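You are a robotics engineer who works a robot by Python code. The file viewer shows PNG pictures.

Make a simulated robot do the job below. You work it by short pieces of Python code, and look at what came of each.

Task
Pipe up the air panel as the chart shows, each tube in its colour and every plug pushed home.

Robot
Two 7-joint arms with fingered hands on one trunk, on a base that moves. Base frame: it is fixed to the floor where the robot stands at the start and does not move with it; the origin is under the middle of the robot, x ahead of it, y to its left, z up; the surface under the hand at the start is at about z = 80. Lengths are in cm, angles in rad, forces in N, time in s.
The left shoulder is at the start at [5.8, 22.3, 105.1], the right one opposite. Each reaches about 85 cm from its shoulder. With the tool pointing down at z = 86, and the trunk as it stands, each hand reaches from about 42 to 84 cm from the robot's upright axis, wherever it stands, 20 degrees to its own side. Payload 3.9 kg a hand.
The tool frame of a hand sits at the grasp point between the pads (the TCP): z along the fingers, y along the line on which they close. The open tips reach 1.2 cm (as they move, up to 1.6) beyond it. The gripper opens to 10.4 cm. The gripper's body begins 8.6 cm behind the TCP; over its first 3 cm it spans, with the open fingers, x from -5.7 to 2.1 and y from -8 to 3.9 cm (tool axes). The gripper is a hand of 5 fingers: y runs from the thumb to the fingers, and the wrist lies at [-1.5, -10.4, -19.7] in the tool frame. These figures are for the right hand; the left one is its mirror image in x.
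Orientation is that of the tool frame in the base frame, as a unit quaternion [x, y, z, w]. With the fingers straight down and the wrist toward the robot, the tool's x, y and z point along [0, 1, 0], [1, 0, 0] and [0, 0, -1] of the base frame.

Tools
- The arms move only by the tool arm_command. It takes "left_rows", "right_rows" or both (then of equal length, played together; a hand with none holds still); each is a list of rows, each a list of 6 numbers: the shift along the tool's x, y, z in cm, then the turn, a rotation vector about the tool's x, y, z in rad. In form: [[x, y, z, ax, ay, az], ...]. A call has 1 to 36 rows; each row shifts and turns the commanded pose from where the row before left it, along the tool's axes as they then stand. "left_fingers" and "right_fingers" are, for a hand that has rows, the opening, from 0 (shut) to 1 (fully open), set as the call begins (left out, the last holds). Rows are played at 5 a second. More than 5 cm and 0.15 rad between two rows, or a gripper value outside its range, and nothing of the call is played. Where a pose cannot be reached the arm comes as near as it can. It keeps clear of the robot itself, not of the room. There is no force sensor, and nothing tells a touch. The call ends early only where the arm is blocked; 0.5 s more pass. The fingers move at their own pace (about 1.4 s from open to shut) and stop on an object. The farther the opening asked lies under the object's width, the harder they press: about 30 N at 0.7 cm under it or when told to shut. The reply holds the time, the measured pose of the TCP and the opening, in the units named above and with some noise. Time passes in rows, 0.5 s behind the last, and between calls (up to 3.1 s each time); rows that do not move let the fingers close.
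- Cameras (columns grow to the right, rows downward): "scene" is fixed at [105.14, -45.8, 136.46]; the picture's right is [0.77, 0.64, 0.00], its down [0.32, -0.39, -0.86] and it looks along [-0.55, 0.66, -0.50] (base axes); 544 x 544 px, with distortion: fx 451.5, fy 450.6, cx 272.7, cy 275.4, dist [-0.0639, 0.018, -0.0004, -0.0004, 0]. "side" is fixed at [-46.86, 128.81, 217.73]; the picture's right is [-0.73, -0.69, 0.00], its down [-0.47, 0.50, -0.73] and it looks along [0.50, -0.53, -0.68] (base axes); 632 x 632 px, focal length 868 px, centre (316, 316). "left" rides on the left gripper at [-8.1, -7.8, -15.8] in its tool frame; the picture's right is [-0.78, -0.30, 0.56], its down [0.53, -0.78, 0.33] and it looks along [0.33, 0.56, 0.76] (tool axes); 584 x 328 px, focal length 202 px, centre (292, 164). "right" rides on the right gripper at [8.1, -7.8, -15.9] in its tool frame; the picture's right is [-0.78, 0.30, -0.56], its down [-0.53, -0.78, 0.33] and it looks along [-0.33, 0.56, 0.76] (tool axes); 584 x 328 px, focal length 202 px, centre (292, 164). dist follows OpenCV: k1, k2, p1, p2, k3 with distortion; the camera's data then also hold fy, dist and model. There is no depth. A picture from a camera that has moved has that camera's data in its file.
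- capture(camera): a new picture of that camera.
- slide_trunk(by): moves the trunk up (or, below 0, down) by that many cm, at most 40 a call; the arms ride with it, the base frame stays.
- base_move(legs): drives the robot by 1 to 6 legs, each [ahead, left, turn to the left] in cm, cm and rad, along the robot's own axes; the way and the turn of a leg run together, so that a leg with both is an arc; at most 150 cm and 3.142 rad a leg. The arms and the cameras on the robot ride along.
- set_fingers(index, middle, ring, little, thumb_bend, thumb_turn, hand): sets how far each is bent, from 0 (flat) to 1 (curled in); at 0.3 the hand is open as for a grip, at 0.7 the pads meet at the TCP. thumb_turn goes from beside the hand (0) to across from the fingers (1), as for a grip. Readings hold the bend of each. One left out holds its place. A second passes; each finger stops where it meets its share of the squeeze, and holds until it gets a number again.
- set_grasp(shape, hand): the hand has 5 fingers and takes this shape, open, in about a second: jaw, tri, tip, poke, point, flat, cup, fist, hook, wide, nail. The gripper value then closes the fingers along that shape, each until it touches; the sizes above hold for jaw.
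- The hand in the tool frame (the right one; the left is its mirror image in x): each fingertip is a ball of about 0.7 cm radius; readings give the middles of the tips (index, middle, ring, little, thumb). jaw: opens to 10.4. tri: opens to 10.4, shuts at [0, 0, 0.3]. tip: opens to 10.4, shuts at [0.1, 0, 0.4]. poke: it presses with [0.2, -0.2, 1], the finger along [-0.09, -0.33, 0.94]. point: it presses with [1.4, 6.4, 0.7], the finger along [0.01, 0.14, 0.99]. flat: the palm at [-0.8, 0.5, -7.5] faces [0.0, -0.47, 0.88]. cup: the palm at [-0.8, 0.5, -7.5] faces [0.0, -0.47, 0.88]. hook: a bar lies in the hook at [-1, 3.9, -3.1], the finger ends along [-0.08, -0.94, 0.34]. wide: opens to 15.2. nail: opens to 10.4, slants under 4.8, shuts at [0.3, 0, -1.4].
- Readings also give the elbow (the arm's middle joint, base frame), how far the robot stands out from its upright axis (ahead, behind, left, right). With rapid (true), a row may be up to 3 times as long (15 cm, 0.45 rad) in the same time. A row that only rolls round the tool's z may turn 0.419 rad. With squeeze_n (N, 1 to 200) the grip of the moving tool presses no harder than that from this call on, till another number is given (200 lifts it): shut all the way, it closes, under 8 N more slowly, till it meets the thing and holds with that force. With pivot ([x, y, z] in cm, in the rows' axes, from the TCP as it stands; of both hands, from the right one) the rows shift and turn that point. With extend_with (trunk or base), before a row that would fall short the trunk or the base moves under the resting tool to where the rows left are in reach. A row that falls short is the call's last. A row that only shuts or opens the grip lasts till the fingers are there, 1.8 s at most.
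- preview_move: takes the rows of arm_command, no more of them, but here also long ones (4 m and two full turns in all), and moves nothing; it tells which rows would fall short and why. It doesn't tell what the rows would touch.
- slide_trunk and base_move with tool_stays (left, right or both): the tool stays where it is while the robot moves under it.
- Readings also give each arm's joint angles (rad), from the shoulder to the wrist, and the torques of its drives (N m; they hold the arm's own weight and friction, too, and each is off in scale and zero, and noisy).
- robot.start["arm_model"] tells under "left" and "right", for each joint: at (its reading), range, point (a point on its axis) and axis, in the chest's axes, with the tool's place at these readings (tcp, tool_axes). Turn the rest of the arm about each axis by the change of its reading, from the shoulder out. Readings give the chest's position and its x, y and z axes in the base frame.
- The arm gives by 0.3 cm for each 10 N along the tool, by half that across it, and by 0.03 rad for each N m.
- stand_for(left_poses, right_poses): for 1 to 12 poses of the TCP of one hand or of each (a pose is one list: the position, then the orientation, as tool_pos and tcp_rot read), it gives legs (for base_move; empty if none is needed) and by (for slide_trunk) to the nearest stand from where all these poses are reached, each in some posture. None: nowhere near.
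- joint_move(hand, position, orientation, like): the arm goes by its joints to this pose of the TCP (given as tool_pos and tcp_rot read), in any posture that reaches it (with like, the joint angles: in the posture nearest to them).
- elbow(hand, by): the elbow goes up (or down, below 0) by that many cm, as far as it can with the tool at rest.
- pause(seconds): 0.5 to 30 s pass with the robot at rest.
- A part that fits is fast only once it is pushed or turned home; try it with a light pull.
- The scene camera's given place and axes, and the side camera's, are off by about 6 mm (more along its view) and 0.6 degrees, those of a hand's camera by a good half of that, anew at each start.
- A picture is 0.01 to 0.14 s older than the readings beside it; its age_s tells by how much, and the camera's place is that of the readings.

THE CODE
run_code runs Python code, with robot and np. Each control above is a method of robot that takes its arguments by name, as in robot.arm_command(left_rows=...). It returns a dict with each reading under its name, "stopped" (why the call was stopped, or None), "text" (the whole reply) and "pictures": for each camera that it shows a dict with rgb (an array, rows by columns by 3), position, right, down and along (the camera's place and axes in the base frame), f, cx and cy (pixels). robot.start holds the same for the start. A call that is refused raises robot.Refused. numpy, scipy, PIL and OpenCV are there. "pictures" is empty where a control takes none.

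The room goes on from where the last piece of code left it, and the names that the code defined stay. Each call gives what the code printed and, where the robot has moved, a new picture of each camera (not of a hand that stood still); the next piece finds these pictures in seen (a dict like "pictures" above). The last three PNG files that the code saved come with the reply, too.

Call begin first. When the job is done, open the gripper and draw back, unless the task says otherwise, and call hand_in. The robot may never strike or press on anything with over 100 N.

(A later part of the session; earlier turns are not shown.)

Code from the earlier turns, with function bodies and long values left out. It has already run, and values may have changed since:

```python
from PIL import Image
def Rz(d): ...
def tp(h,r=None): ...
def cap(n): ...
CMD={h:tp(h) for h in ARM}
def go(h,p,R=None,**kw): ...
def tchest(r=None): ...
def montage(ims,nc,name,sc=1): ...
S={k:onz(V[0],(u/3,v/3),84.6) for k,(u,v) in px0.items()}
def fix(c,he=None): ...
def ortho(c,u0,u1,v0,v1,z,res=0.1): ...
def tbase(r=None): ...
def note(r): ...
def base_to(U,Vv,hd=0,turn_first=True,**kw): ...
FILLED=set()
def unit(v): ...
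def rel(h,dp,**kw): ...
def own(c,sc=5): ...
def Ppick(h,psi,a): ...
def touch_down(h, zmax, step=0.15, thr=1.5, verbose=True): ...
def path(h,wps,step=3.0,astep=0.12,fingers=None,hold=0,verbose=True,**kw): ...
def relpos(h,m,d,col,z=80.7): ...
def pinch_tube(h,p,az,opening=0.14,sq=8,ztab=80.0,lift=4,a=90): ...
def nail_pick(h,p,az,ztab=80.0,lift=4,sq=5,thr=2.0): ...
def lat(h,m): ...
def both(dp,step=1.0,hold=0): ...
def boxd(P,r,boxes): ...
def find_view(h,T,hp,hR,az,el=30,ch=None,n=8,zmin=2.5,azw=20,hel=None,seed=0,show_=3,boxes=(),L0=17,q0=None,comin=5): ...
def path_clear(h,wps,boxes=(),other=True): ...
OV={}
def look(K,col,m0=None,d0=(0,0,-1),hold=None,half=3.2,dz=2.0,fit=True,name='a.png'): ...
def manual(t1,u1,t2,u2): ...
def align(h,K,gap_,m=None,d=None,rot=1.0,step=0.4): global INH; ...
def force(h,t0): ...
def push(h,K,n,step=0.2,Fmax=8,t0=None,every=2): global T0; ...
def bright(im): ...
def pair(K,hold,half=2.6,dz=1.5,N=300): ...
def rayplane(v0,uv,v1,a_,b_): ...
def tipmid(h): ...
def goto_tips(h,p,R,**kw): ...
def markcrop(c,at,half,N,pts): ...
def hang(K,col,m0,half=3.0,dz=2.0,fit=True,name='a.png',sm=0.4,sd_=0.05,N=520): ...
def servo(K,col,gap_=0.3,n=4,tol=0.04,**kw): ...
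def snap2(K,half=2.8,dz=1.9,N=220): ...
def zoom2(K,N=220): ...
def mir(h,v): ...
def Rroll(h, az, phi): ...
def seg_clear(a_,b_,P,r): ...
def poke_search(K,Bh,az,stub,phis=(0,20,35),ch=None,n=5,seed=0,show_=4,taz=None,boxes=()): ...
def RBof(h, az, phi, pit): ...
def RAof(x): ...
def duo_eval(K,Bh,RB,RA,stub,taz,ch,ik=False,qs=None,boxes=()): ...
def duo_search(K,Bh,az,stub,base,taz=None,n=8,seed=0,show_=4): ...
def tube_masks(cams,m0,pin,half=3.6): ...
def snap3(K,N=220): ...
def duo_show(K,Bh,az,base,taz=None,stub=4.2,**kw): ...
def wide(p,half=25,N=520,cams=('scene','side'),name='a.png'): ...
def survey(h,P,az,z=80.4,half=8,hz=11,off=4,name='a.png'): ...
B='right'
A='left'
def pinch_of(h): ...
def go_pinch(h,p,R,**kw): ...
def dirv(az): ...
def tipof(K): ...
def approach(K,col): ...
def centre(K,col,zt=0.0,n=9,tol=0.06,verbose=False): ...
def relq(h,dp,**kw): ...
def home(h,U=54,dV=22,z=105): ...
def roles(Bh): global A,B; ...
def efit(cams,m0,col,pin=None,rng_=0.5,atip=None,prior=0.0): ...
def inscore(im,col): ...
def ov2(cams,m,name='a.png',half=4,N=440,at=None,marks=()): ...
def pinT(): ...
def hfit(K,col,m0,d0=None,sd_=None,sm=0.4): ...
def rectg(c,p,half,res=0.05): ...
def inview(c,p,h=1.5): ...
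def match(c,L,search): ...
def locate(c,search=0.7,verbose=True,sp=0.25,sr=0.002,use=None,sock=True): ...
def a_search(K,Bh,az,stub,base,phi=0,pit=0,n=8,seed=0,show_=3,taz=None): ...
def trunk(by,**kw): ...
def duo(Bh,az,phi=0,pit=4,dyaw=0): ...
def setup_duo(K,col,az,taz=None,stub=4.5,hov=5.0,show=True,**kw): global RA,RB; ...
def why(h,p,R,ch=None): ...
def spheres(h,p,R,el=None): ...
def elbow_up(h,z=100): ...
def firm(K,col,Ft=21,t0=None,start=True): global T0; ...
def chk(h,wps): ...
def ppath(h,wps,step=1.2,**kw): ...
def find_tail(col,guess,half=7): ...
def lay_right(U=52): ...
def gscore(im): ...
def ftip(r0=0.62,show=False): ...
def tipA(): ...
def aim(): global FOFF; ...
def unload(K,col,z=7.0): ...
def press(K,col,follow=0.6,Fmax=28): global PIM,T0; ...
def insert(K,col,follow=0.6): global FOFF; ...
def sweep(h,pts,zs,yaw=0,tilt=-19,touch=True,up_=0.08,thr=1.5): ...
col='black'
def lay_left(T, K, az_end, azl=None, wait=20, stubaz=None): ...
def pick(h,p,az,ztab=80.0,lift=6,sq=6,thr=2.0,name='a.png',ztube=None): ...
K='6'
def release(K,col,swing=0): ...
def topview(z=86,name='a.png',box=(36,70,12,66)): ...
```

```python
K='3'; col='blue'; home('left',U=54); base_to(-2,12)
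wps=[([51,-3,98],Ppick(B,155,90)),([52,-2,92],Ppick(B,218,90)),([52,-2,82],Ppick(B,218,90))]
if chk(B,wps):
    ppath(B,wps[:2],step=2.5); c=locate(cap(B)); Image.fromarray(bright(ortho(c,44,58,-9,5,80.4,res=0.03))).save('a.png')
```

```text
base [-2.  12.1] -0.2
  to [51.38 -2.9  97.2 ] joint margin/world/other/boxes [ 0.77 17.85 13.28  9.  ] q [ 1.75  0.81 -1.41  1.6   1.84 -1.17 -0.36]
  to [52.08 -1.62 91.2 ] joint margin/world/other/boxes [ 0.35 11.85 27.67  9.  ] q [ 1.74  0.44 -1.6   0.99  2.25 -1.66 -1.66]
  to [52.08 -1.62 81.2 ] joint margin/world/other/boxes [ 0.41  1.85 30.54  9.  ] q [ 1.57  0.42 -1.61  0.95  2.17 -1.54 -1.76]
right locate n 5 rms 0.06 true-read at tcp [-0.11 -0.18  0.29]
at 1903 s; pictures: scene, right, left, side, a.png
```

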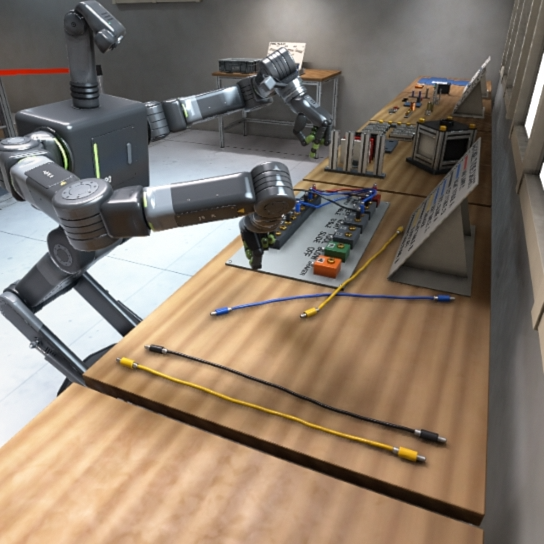

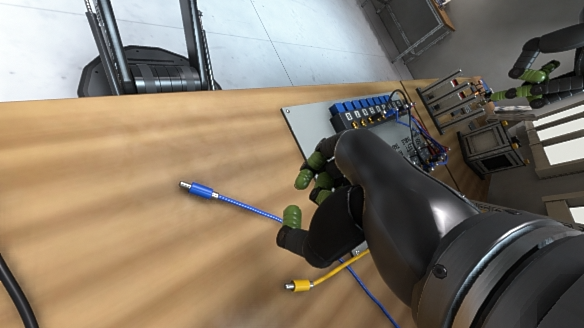

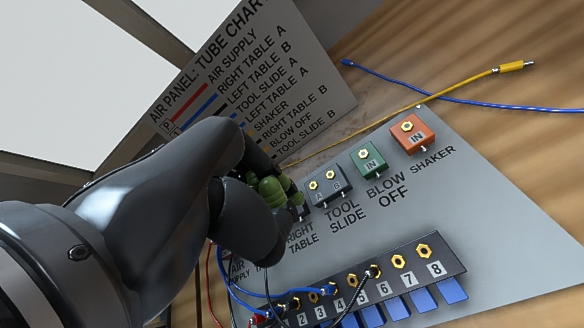

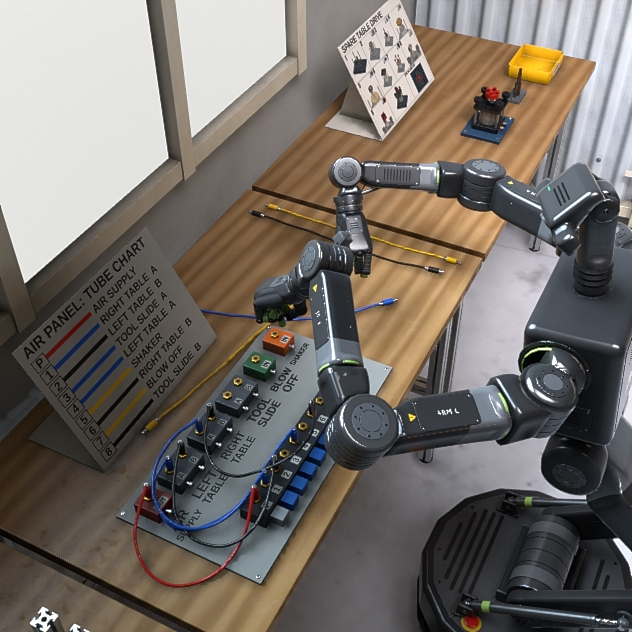

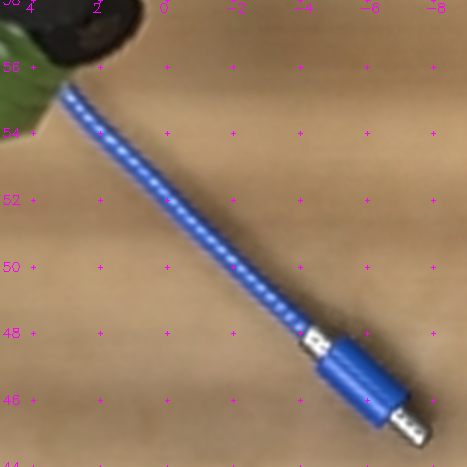

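```python
if pick(B,[51.2,-0.9],220,ztab=80.05,name='b.png'):
    ppath(B,[([48,-5,89],Ppick(B,200,90))]); base_to(-28,10); print(pinch_of(B))
    ppath(B,[([28,-9,104],Ppick(B,170,90))]); base_to(-16,12); print(pinch_of(B))
    ppath(B,[([44,-8,112],RBof(B,135,8,0))])
    base_to(-5,16); ppath(B,[([56,-4,112],RBof(B,115,12,0))])
    trunk(16); note(robot.pause(seconds=1)); print(pinch_of(B))
```

```text
touch True [ 0.02  0.04 -0.03]
base [-28.52  10.18] 0.1
[21.51 -6.65 89.02]
base [-15.91  12.03] 0.1
[ 40.57  -7.22 104.02]
base [-4.76 15.88] 0.1
chest z 126.8
[ 56.04  -4.03 127.85]
at 1945 s; pictures: scene, right, left, side, b.png
```

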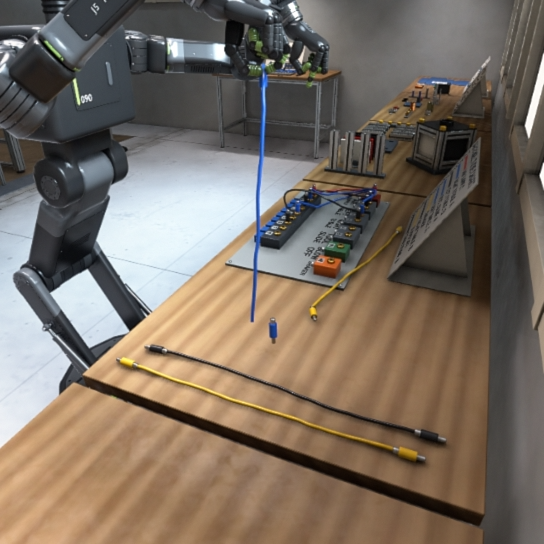

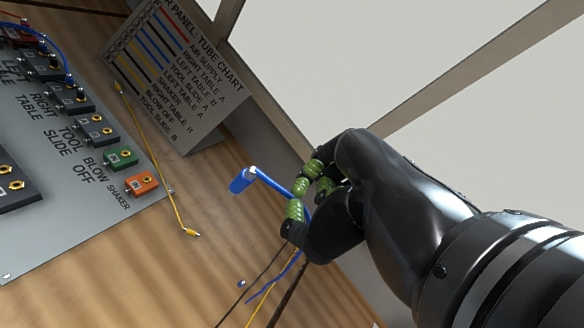

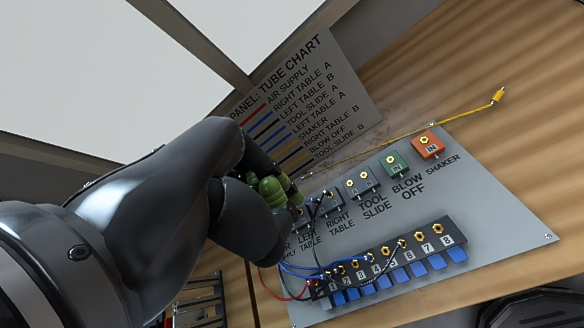

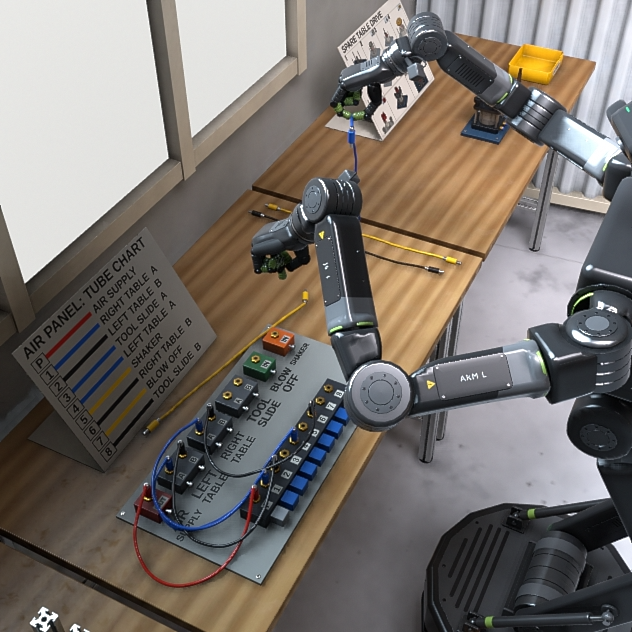

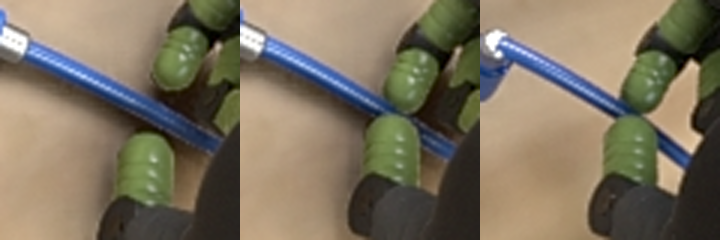

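```python
T3,u,azl=lay_left([51,-2],'3',118,azl=95)
base_to(-9,32); print(pinch_of(B))
ppath(B,[([50,38,104],RBof(B,100,4,0)),([48.5,42,100],RBof(B,108,0,0))],step=0.8)
base_to(-16,47,tool_stays='right')
duo_show('3','right',118,tbase(),stub=4.6,pit=-3)
setup_duo('3','blue',118,taz=112,stub=4.6,pit=-3)
```

```text
chest z 120.4
chest z 115.5
chest z 109.2
[ 48.21  19.7  109.04]
base [-8.98 31.84] 0.1
[ 44.32  35.55 108.89]
base [-15.87  46.79] -0.3
3 118 [-15.87  46.79  -0.  ] {'mA': 0.8, 'mB': 0.8, 'ez': 104.5, 'tilt': 16.5, 'co': 1.5, 'cw': 1.4, 'vb': 1.4, 'va': 5.3, 'daz': 16.9, 'elA': 35.6, 'elB': 63.0, 'J': 14.9} [ 1.53  0.65 -1.66  1.68  0.31 -0.31  1.31] [ 1.67  0.38 -1.59  1.33  1.19 -1.    0.55]
  to [ 40.84  55.07 100.52] joint margin/world/other/boxes [ 0.52 11.94  6.69  9.  ] q [ 1.58  0.94 -1.39  1.95  1.   -0.48  0.7 ]
  to [43.19 50.65 95.52] joint margin/world/other/boxes [0.61 6.5  5.15 9.  ] q [ 1.56  0.79 -1.51  1.84  0.68 -0.41  0.96]
fit-prior [-0.18  0.1   0.22] tip [-0.42  0.14  5.01] score 0.6 hinge-pinch [-1.73  4.42  0.21] n [18, 26]
at 2008 s; pictures: scene, right, left, side, a.png
```

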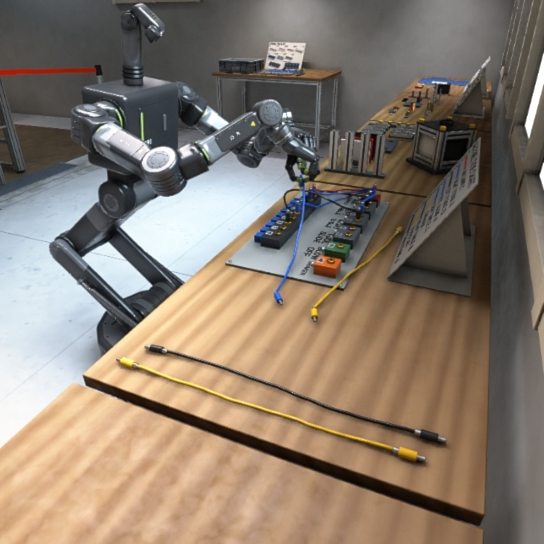

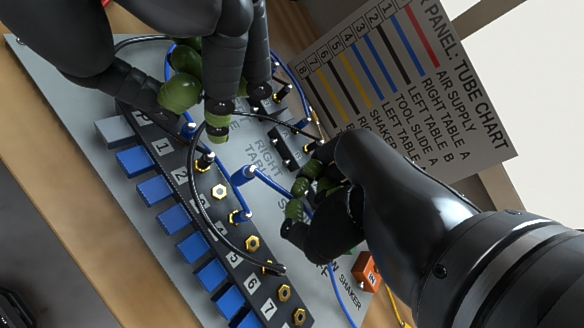

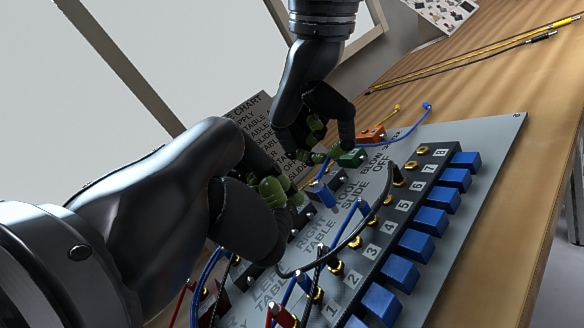

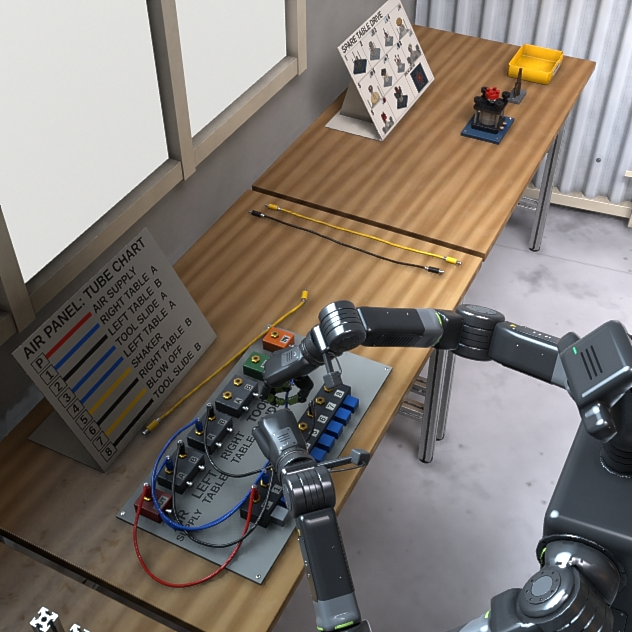

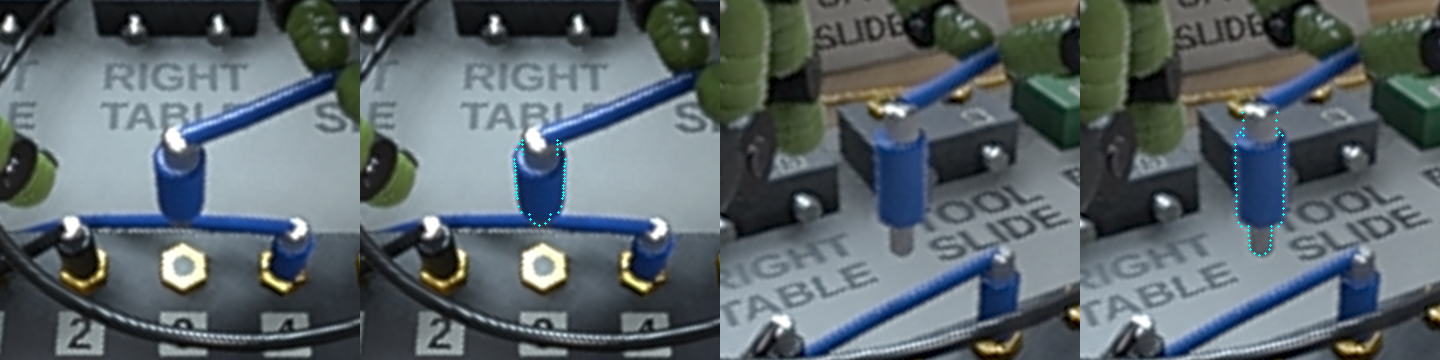

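```python
ok=insert(K,col,follow=0); print(ok)
```

```text
elbow [ 12.65  90.6  101.18] [-0.09 -0.03  0.25]
hover tip [-0.1   0.06  0.84] A [ 0.09 -0.1   6.84]
centred [-0.01 -0.05  0.01] after 3
finger offset [-0.25  0.15 -0.1 ] score 2.2
finger offset [-0.3 -0.   0.1] score 2.2
start tip [ 0.05 -0.05 -0.13] A [0.11 0.13 5.63]
F,tip z,A z: [(0.1, -0.31, 5.57), (1.9, -0.37, 5.35), (3.4, -0.49, 4.92), (4.5, -0.51, 4.99), (5.1, -0.81, 4.66), (6.2, -0.83, 4.57), (8.0, -0.91, 4.54), (10.1, -0.81, 4.29), (11.7, -1.03, 4.26), (13.4, -0.95, 4.34), (16.8, -0.99, 4.3), (19.6, -0.97, 4.04), (22.4, -0.99, 4.07), (21.3, -1.31, 3.75), (23.2, -1.35, 3.68)]
home True free tip [ 0.01 -0.07 -1.05]
False
at 2033 s; pictures: scene, right, left, side, a.png
```

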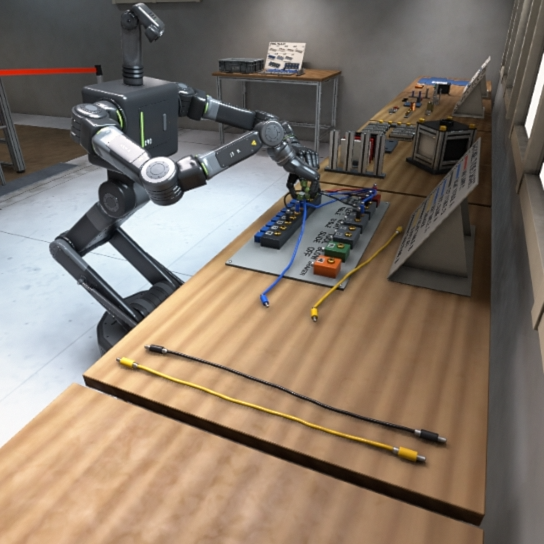

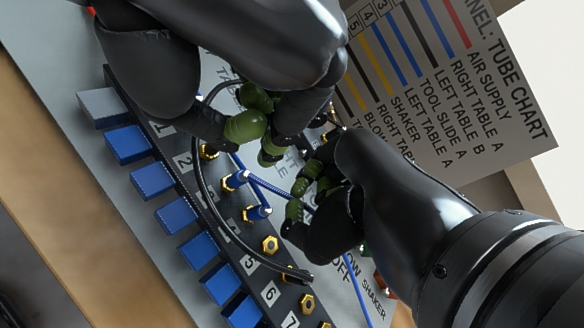

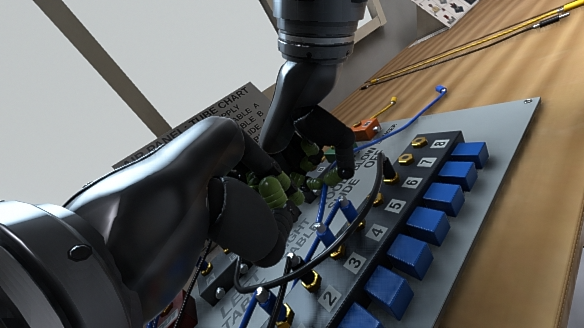

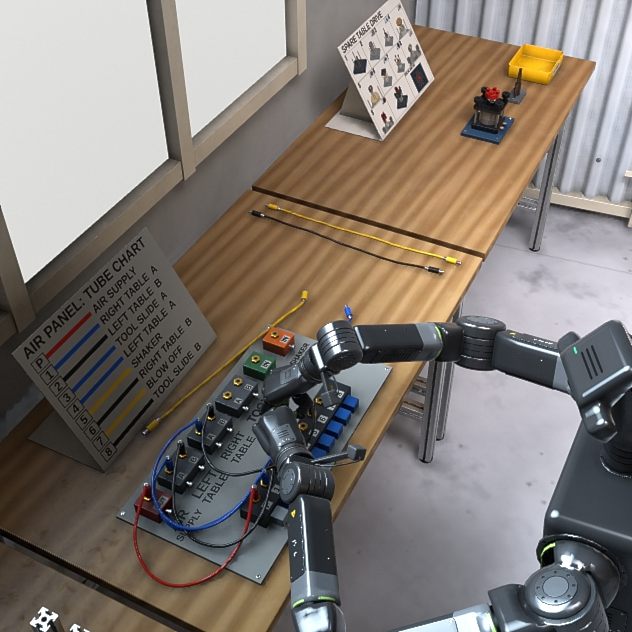

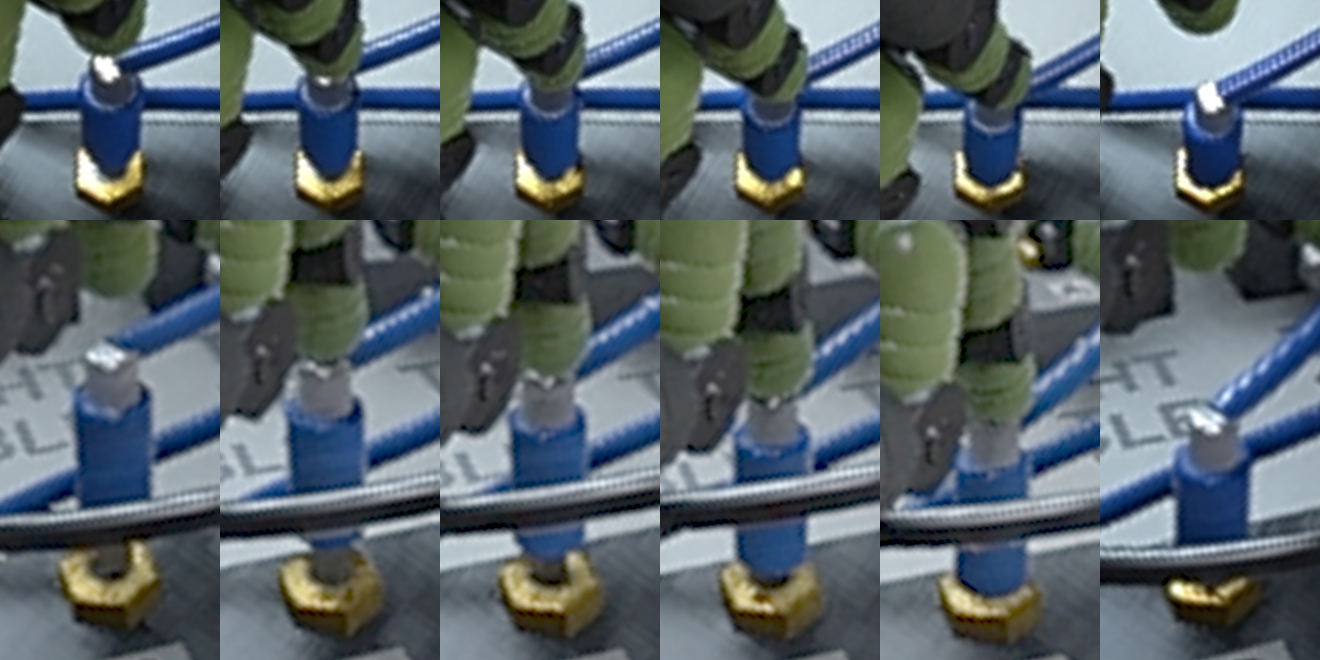

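```python
print(K, A, B, sorted(FILLED))
rel(A,[0,1.5,4],step=1.5,verbose=False,hold=1); hfit(K,col,S[K]+[0,0,1.35],sm=0.6); print(tipof(K),OV['score'])
ov2(OV['cams'],OV['m'],N=380,half=3.2)
```

```text
3 left right ['1', '2', '4', '6', 'LA', 'LB', 'P', 'RA', 'RB', 'SU']
[ 0.04 -0.06 -1.21] 0.6044263885499016
at 2034 s; pictures: scene, left, side, a.png
```

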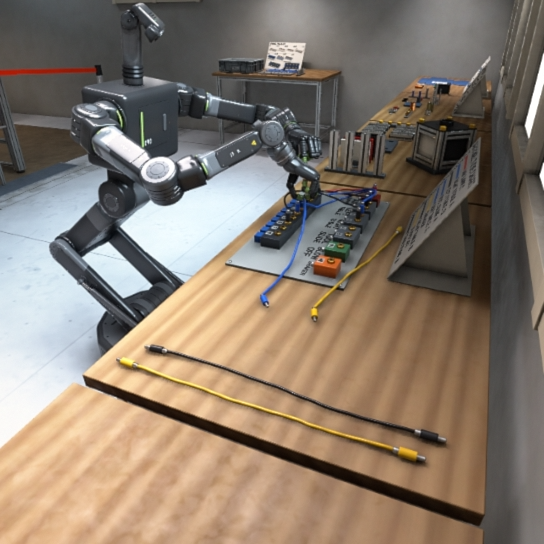

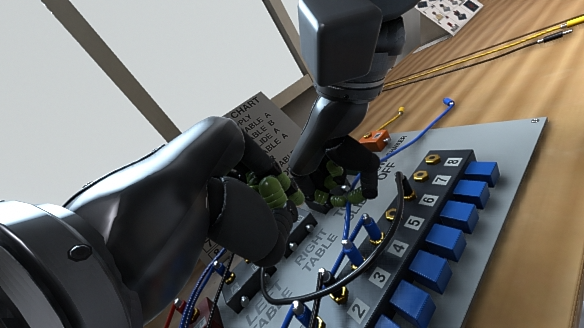

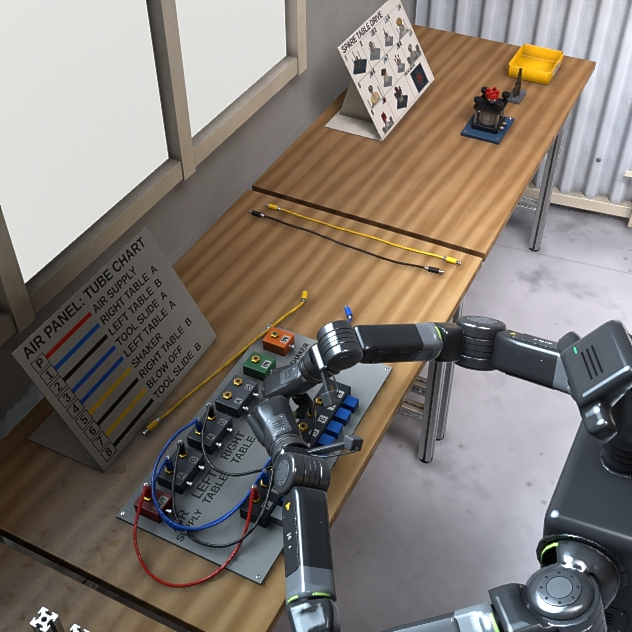

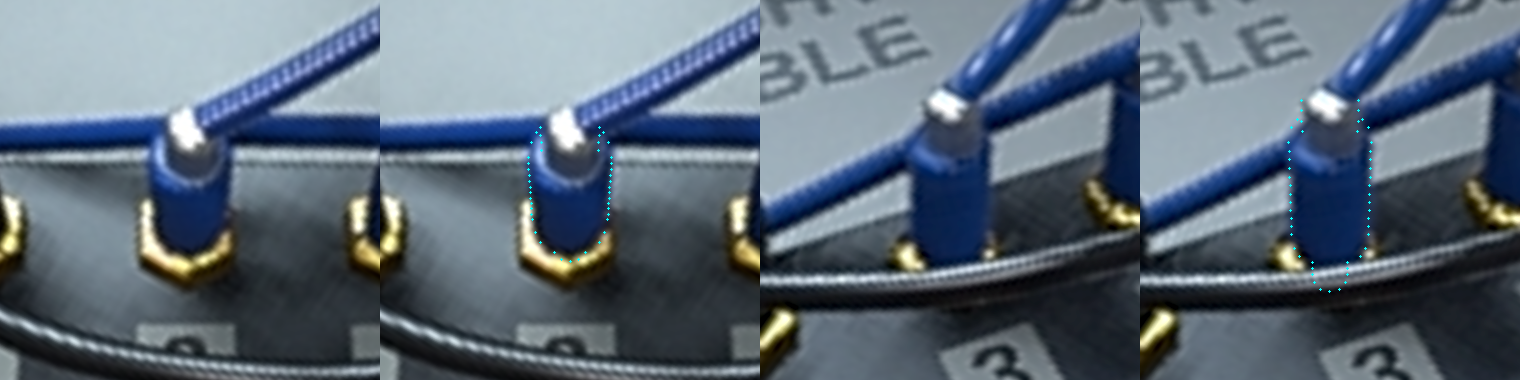

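```python
release(K,col); home('left',U=56); home('right',U=56); roles('left'); base_to(-9,-8); survey('left',[53,9],-90,z=80.5)
print(FILLED)
```

```text
right at [47.68 42.6  90.03] err [-0.04  0.53 -0.37] [-0.23  0.07  0.43] w 0.0 q [ 1.38  0.32 -1.01  1.37  0.88 -1.35  0.35]
tug: tip [ 0.08 -0.18 -1.17] before -1.21
base [-9.48 -6.59] -0.1
left locate n 4 rms 0.01 true-read at tcp [0.02 0.07 0.02]
{'4', '2', '6', 'RA', 'RB', 'LB', 'P', '3', 'LA', 'SU', '1'}
at 2060 s; pictures: scene, right, left, side, a.png
```

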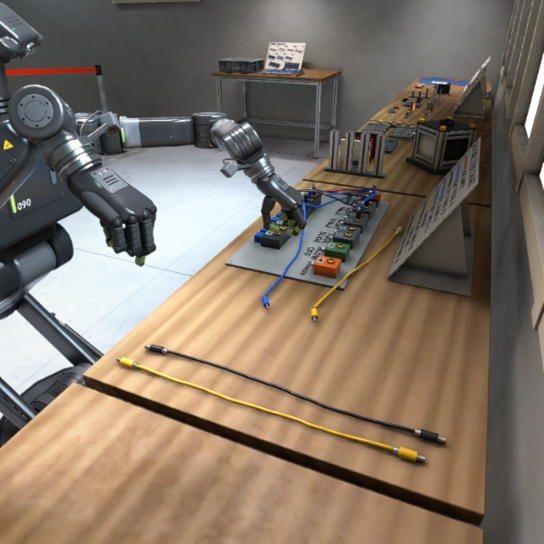

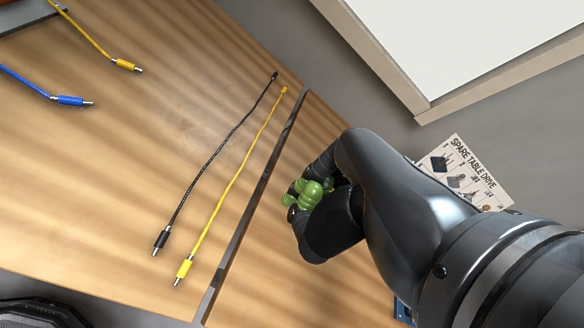

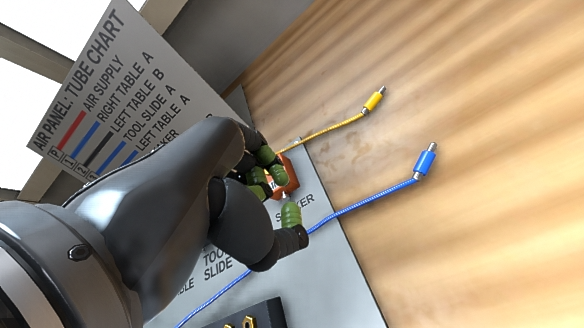

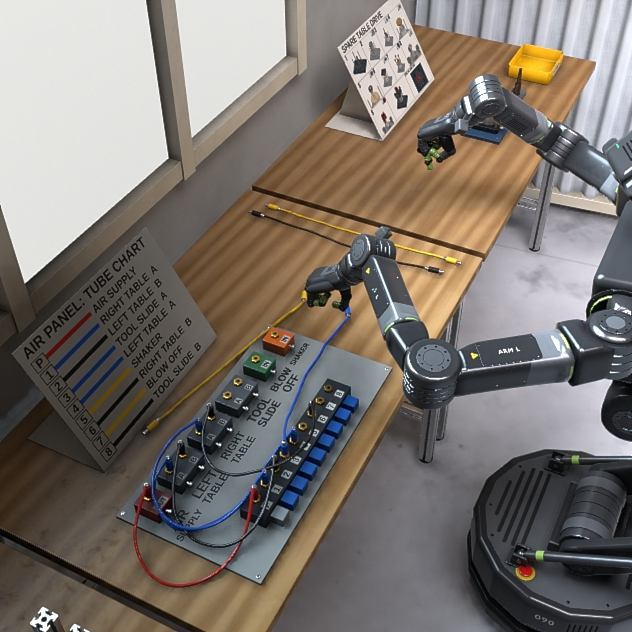

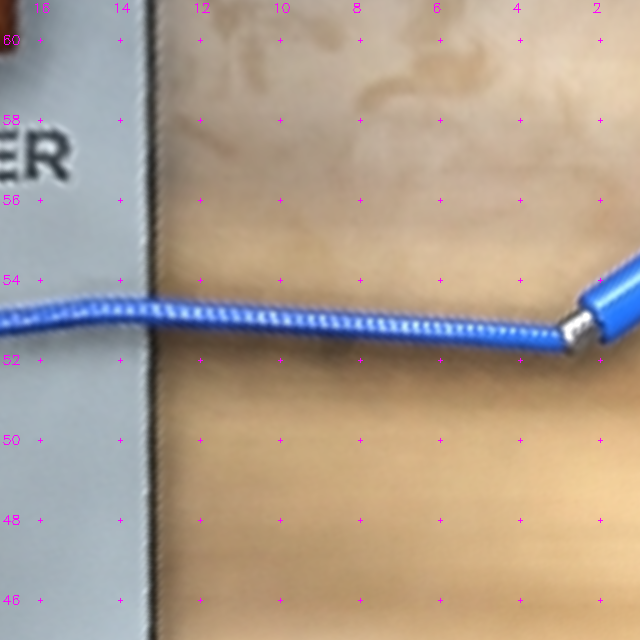

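```python
ok=pick('left',[52.87,7.35],-94,ztab=80.05,name='b.png'); print(ok, pinch_of(B), tbase())
```

```text
touch True [ 0.06 -0.05 -0.01]
True [52.73  7.51 86.  ] [-9.48 -6.6  -0.  ]
at 2070 s; pictures: scene, left, side, b.png
```

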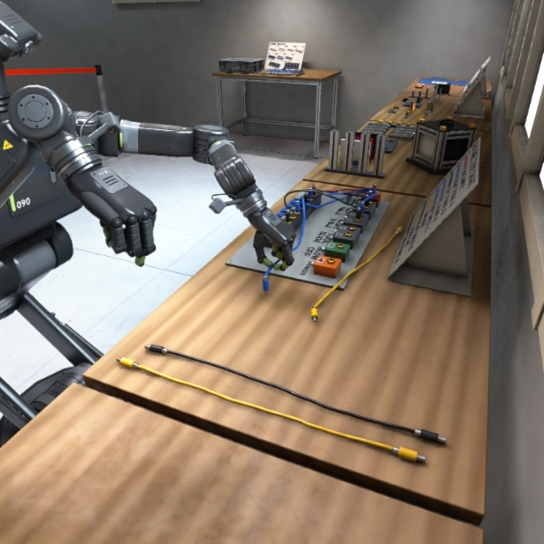

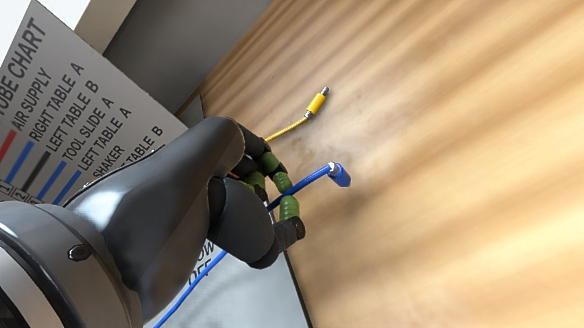

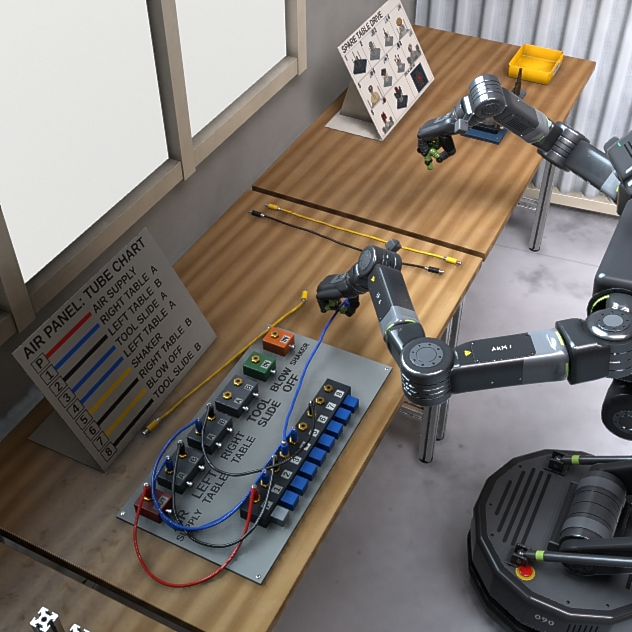

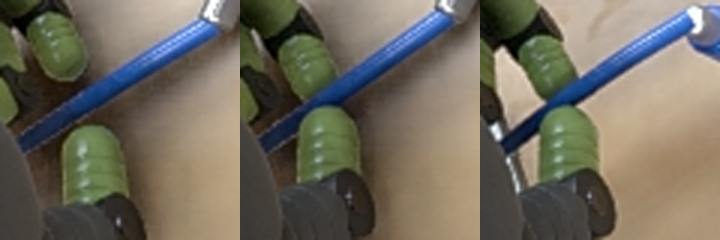

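```python
K='TA'; col='blue'
ppath(B,[([53.5,10,94],RBof(B,-92,4,0)),([54.5,14,103],RBof(B,-90,6,0))])
base_to(-8,8); print(pinch_of(B))
base_to(-3,21); print(pinch_of(B))
base_to(-1,38,tool_stays='left'); print(pinch_of(B), tbase(), tchest()[0])
duo_show(K,'left',-80,(-1,38),taz=-88,stub=4.5,pit=0)
```

```text
base [-7.66  8.25] -0.2
[ 56.21  28.85 102.94]
base [-3.12 21.34] -0.4
[ 60.89  41.16 102.9 ]
base [-0.64 37.78] -0.3
[ 60.91  40.95 102.95] [-0.64 37.78 -0.01] [  0.19  37.42 108.85]
Traceback (most recent call last):
  File "code171", line 6, in <module>
    duo_show(K,'left',-80,(-1,38),taz=-88,stub=4.5,pit=0)
    ~~~~~~~~^^^^^^^^^^^^^^^^^^^^^^^^^^^^^^^^^^^^^^^^^^^^^
  File "code107", line 6, in duo_show
    RB,RA=duo(Bh,az,**kw); o=duo_eval(K,Bh,RB,RA,stub,az if taz is None else taz,chest_at(base,109.4),ik=True)
                                                                                 ~~~~~~~~^^^^^^^^^^^^
  File "code16", line 10, in chest_at
    Rb=Rz(b[2]); x=1.7-0.37*(min(z,118.5)-105.75); pit=0.166-0.013*(min(z,118.5)-105.75)
          ~^^^
IndexError: tuple index out of range
at 2085 s; pictures: scene, right, left, side
```

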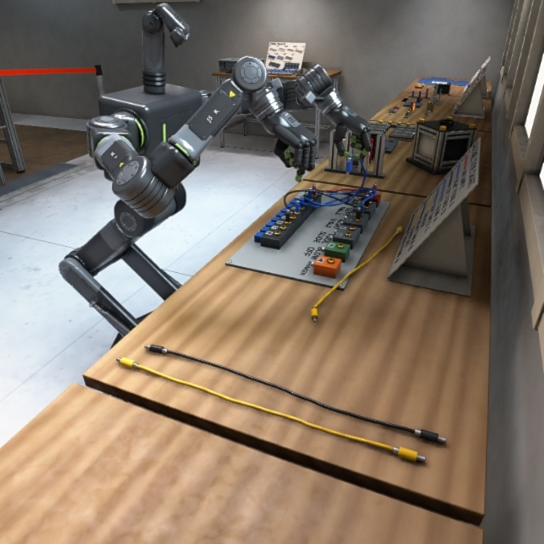

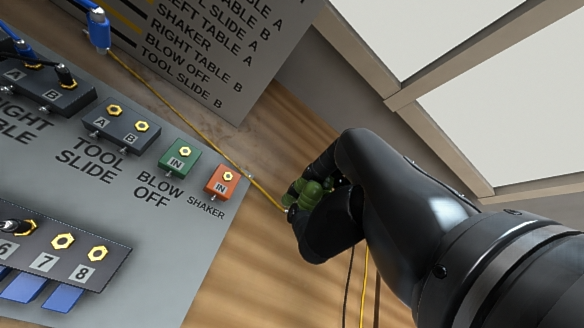

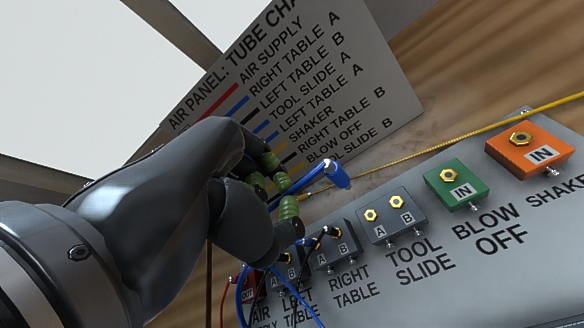

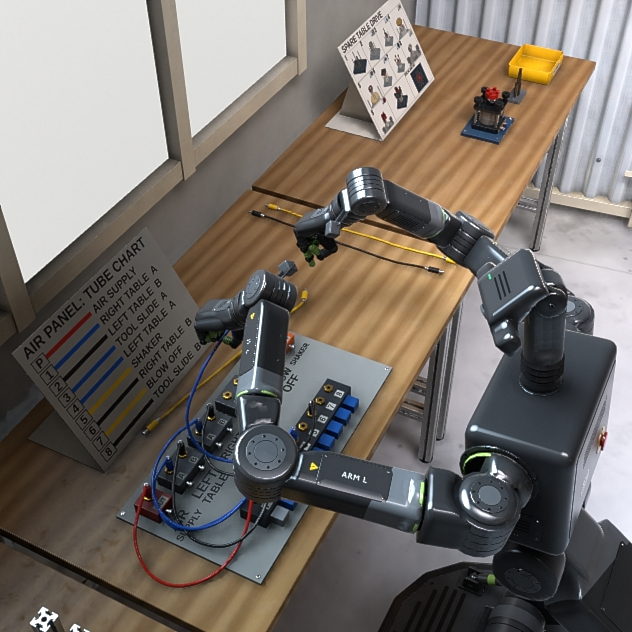

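```python
duo_show(K,'left',-80,(-1,38,0),taz=-88,stub=4.5,pit=0)
print(setup_duo('TA','blue',-80,taz=-88,stub=4.5,pit=0))
```

```text
TA -80 (-1, 38, 0) {'mA': 0.6, 'mB': 0.7, 'ez': 99.0, 'tilt': 16.2, 'co': 1.8, 'cw': 1.9, 'vb': 1.2, 'va': 5.4, 'daz': 20.4, 'elA': 35.8, 'elB': 66.1, 'J': 15.0} [ 1.34  0.31 -1.08  0.83  2.26 -1.01 -1.2 ] [ 1.73  0.3  -1.69  1.33  1.01 -1.28  1.32]
  to [ 64.6   29.57 100.52] joint margin/world/other/boxes [ 0.64 14.94  6.39  9.  ] q [ 1.49  0.39 -0.89  0.81  2.14 -1.27 -1.04]
  to [63.73 34.49 95.52] joint margin/world/other/boxes [0.66 9.94 5.36 9.  ] q [ 1.43  0.37 -1.01  0.9   2.2  -1.1  -1.07]
fit-prior [0.43 0.14 0.28] tip [0.37 0.24 5.25] score 0.57 hinge-pinch [ 0.54 -4.34  0.56] n [22, 20]
True
at 2095 s; pictures: scene, right, left, side, a.png
```

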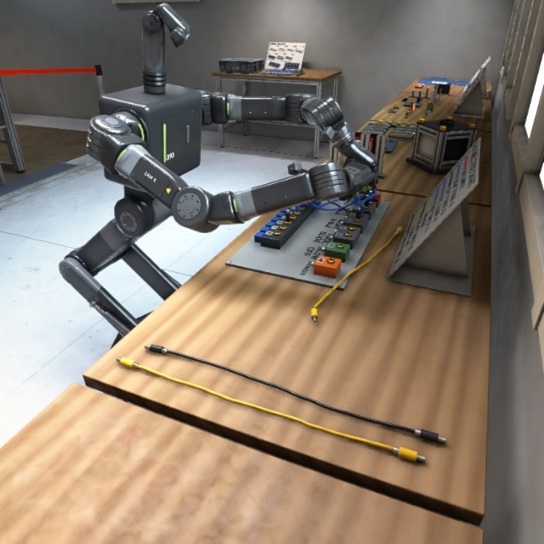

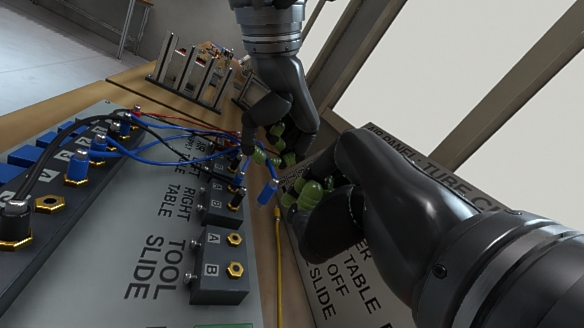

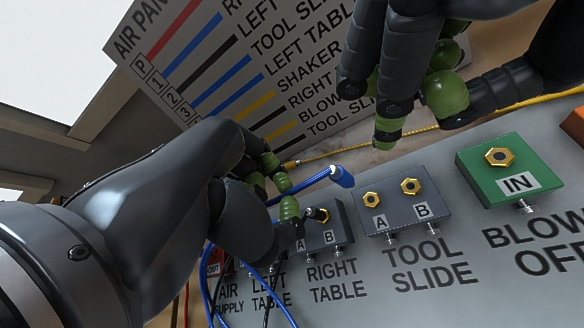

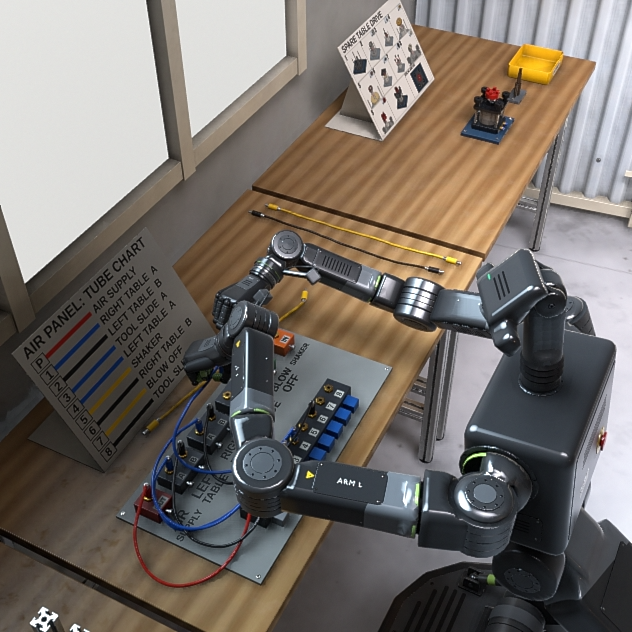

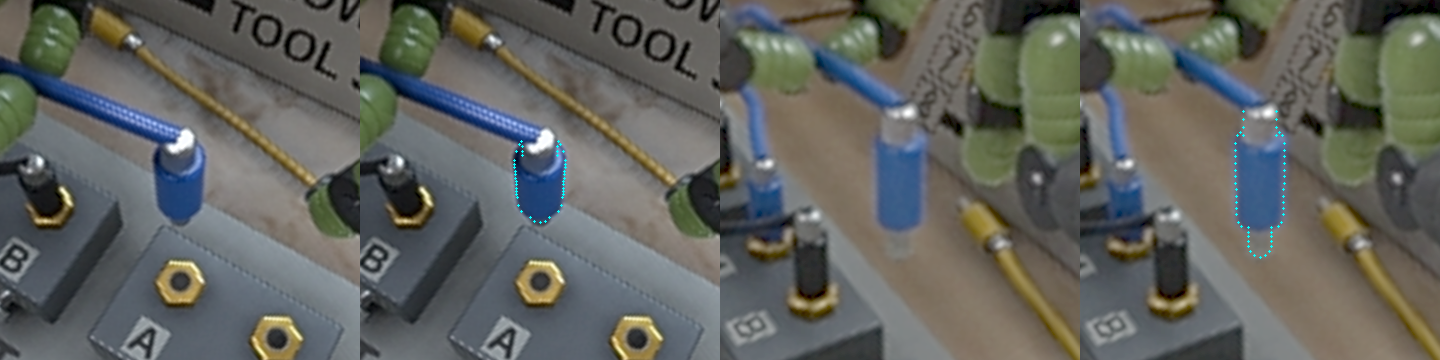

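```python
ok=insert(K,col,follow=0); print(ok)
```

```text
elbow [ 33.68   4.15 100.53] [-0.18 -0.05 -0.2 ]
hover tip [-0.14  0.16  0.52] A [-0.02 -0.01  7.26]
centred [-0.02  0.04  0.07] after 8
finger offset [0.2  0.05 0.1 ] score 2.4
finger offset [ 0.   -0.1  -0.05] score 2.6
start tip [ 0.06  0.06 -0.05] A [-0.09  0.    5.9 ]
F,tip z,A z: [(0.3, -0.23, 5.57), (1.6, -0.35, 5.22), (1.9, -0.33, 5.1), (4.1, -0.53, 5.03), (4.2, -0.69, 4.94), (7.0, -0.71, 4.54), (9.7, -0.81, 4.54), (13.4, -0.91, 4.46), (15.1, -0.97, 4.4), (17.6, -0.93, 4.42), (15.4, -1.31, 3.99), (18.2, -1.25, 4.06)]
home True free tip [-0.07  0.1  -1.37]
True
at 2124 s; pictures: scene, right, left, side, a.png
```

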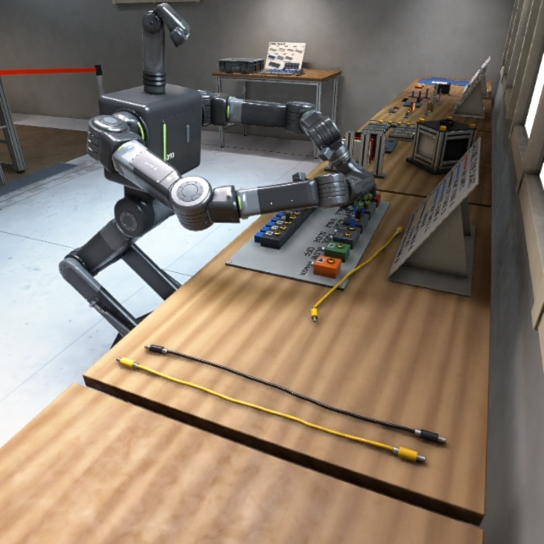

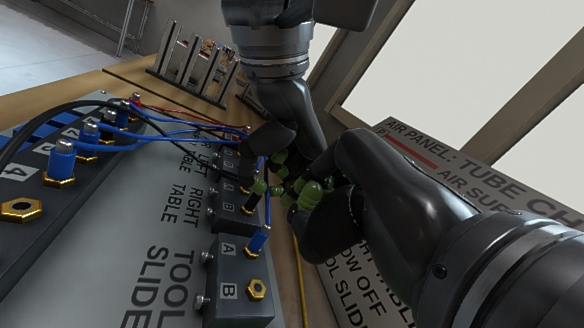

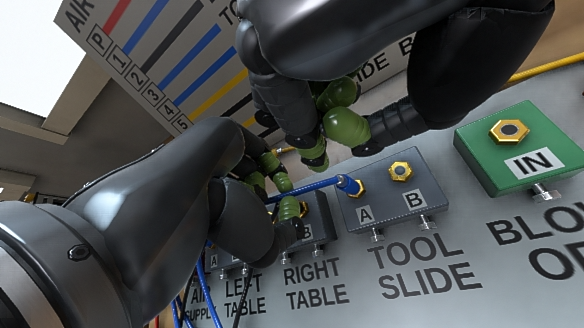

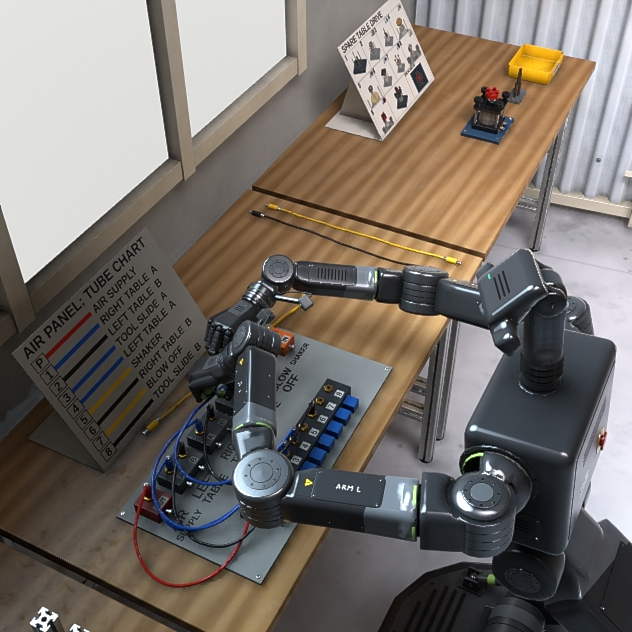

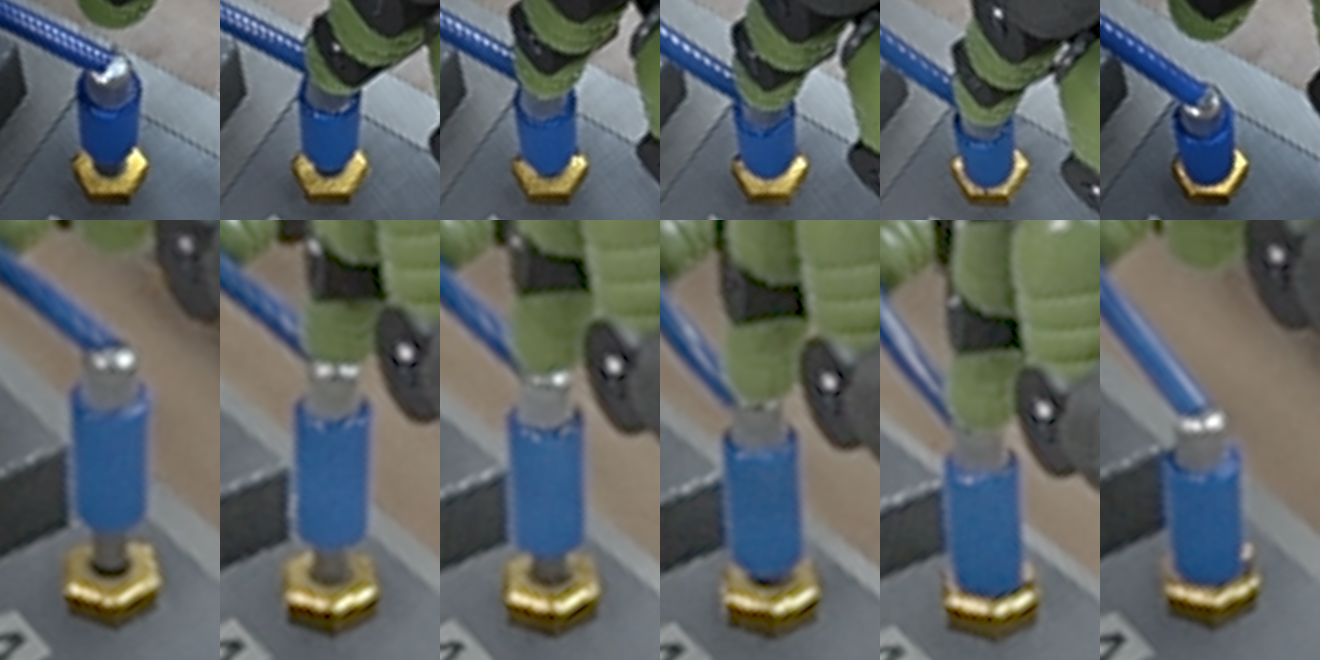

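```python
release(K,col); home('right',U=54); home('left',U=54); roles('right'); base_to(-3,-6)
print(pinch_of(B))
wps=[([48,-24,98],RBof(B,150,0,0)),([49,-22,92],RBof(B,180,0,0))]
print(chk(B,wps))
```

```text
tug: tip [-0.11  0.16 -1.29] before -1.37
base [-3.35 -4.85] -0.4
[ 50.55 -26.34 105.9 ]
  to [ 48.38 -23.93  97.2 ] joint margin/world/other/boxes [ 0.68 17.85 22.76  9.  ] q [ 1.77  0.94 -1.41  1.71  1.82 -1.17 -0.29]
  to [ 49.3  -21.75  91.2 ] joint margin/world/other/boxes [ 0.72 11.85 31.33  9.  ] q [ 1.66  0.77 -1.44  1.45  2.05 -1.28 -0.95]
True
at 2149 s; pictures: scene, right, left, side
```

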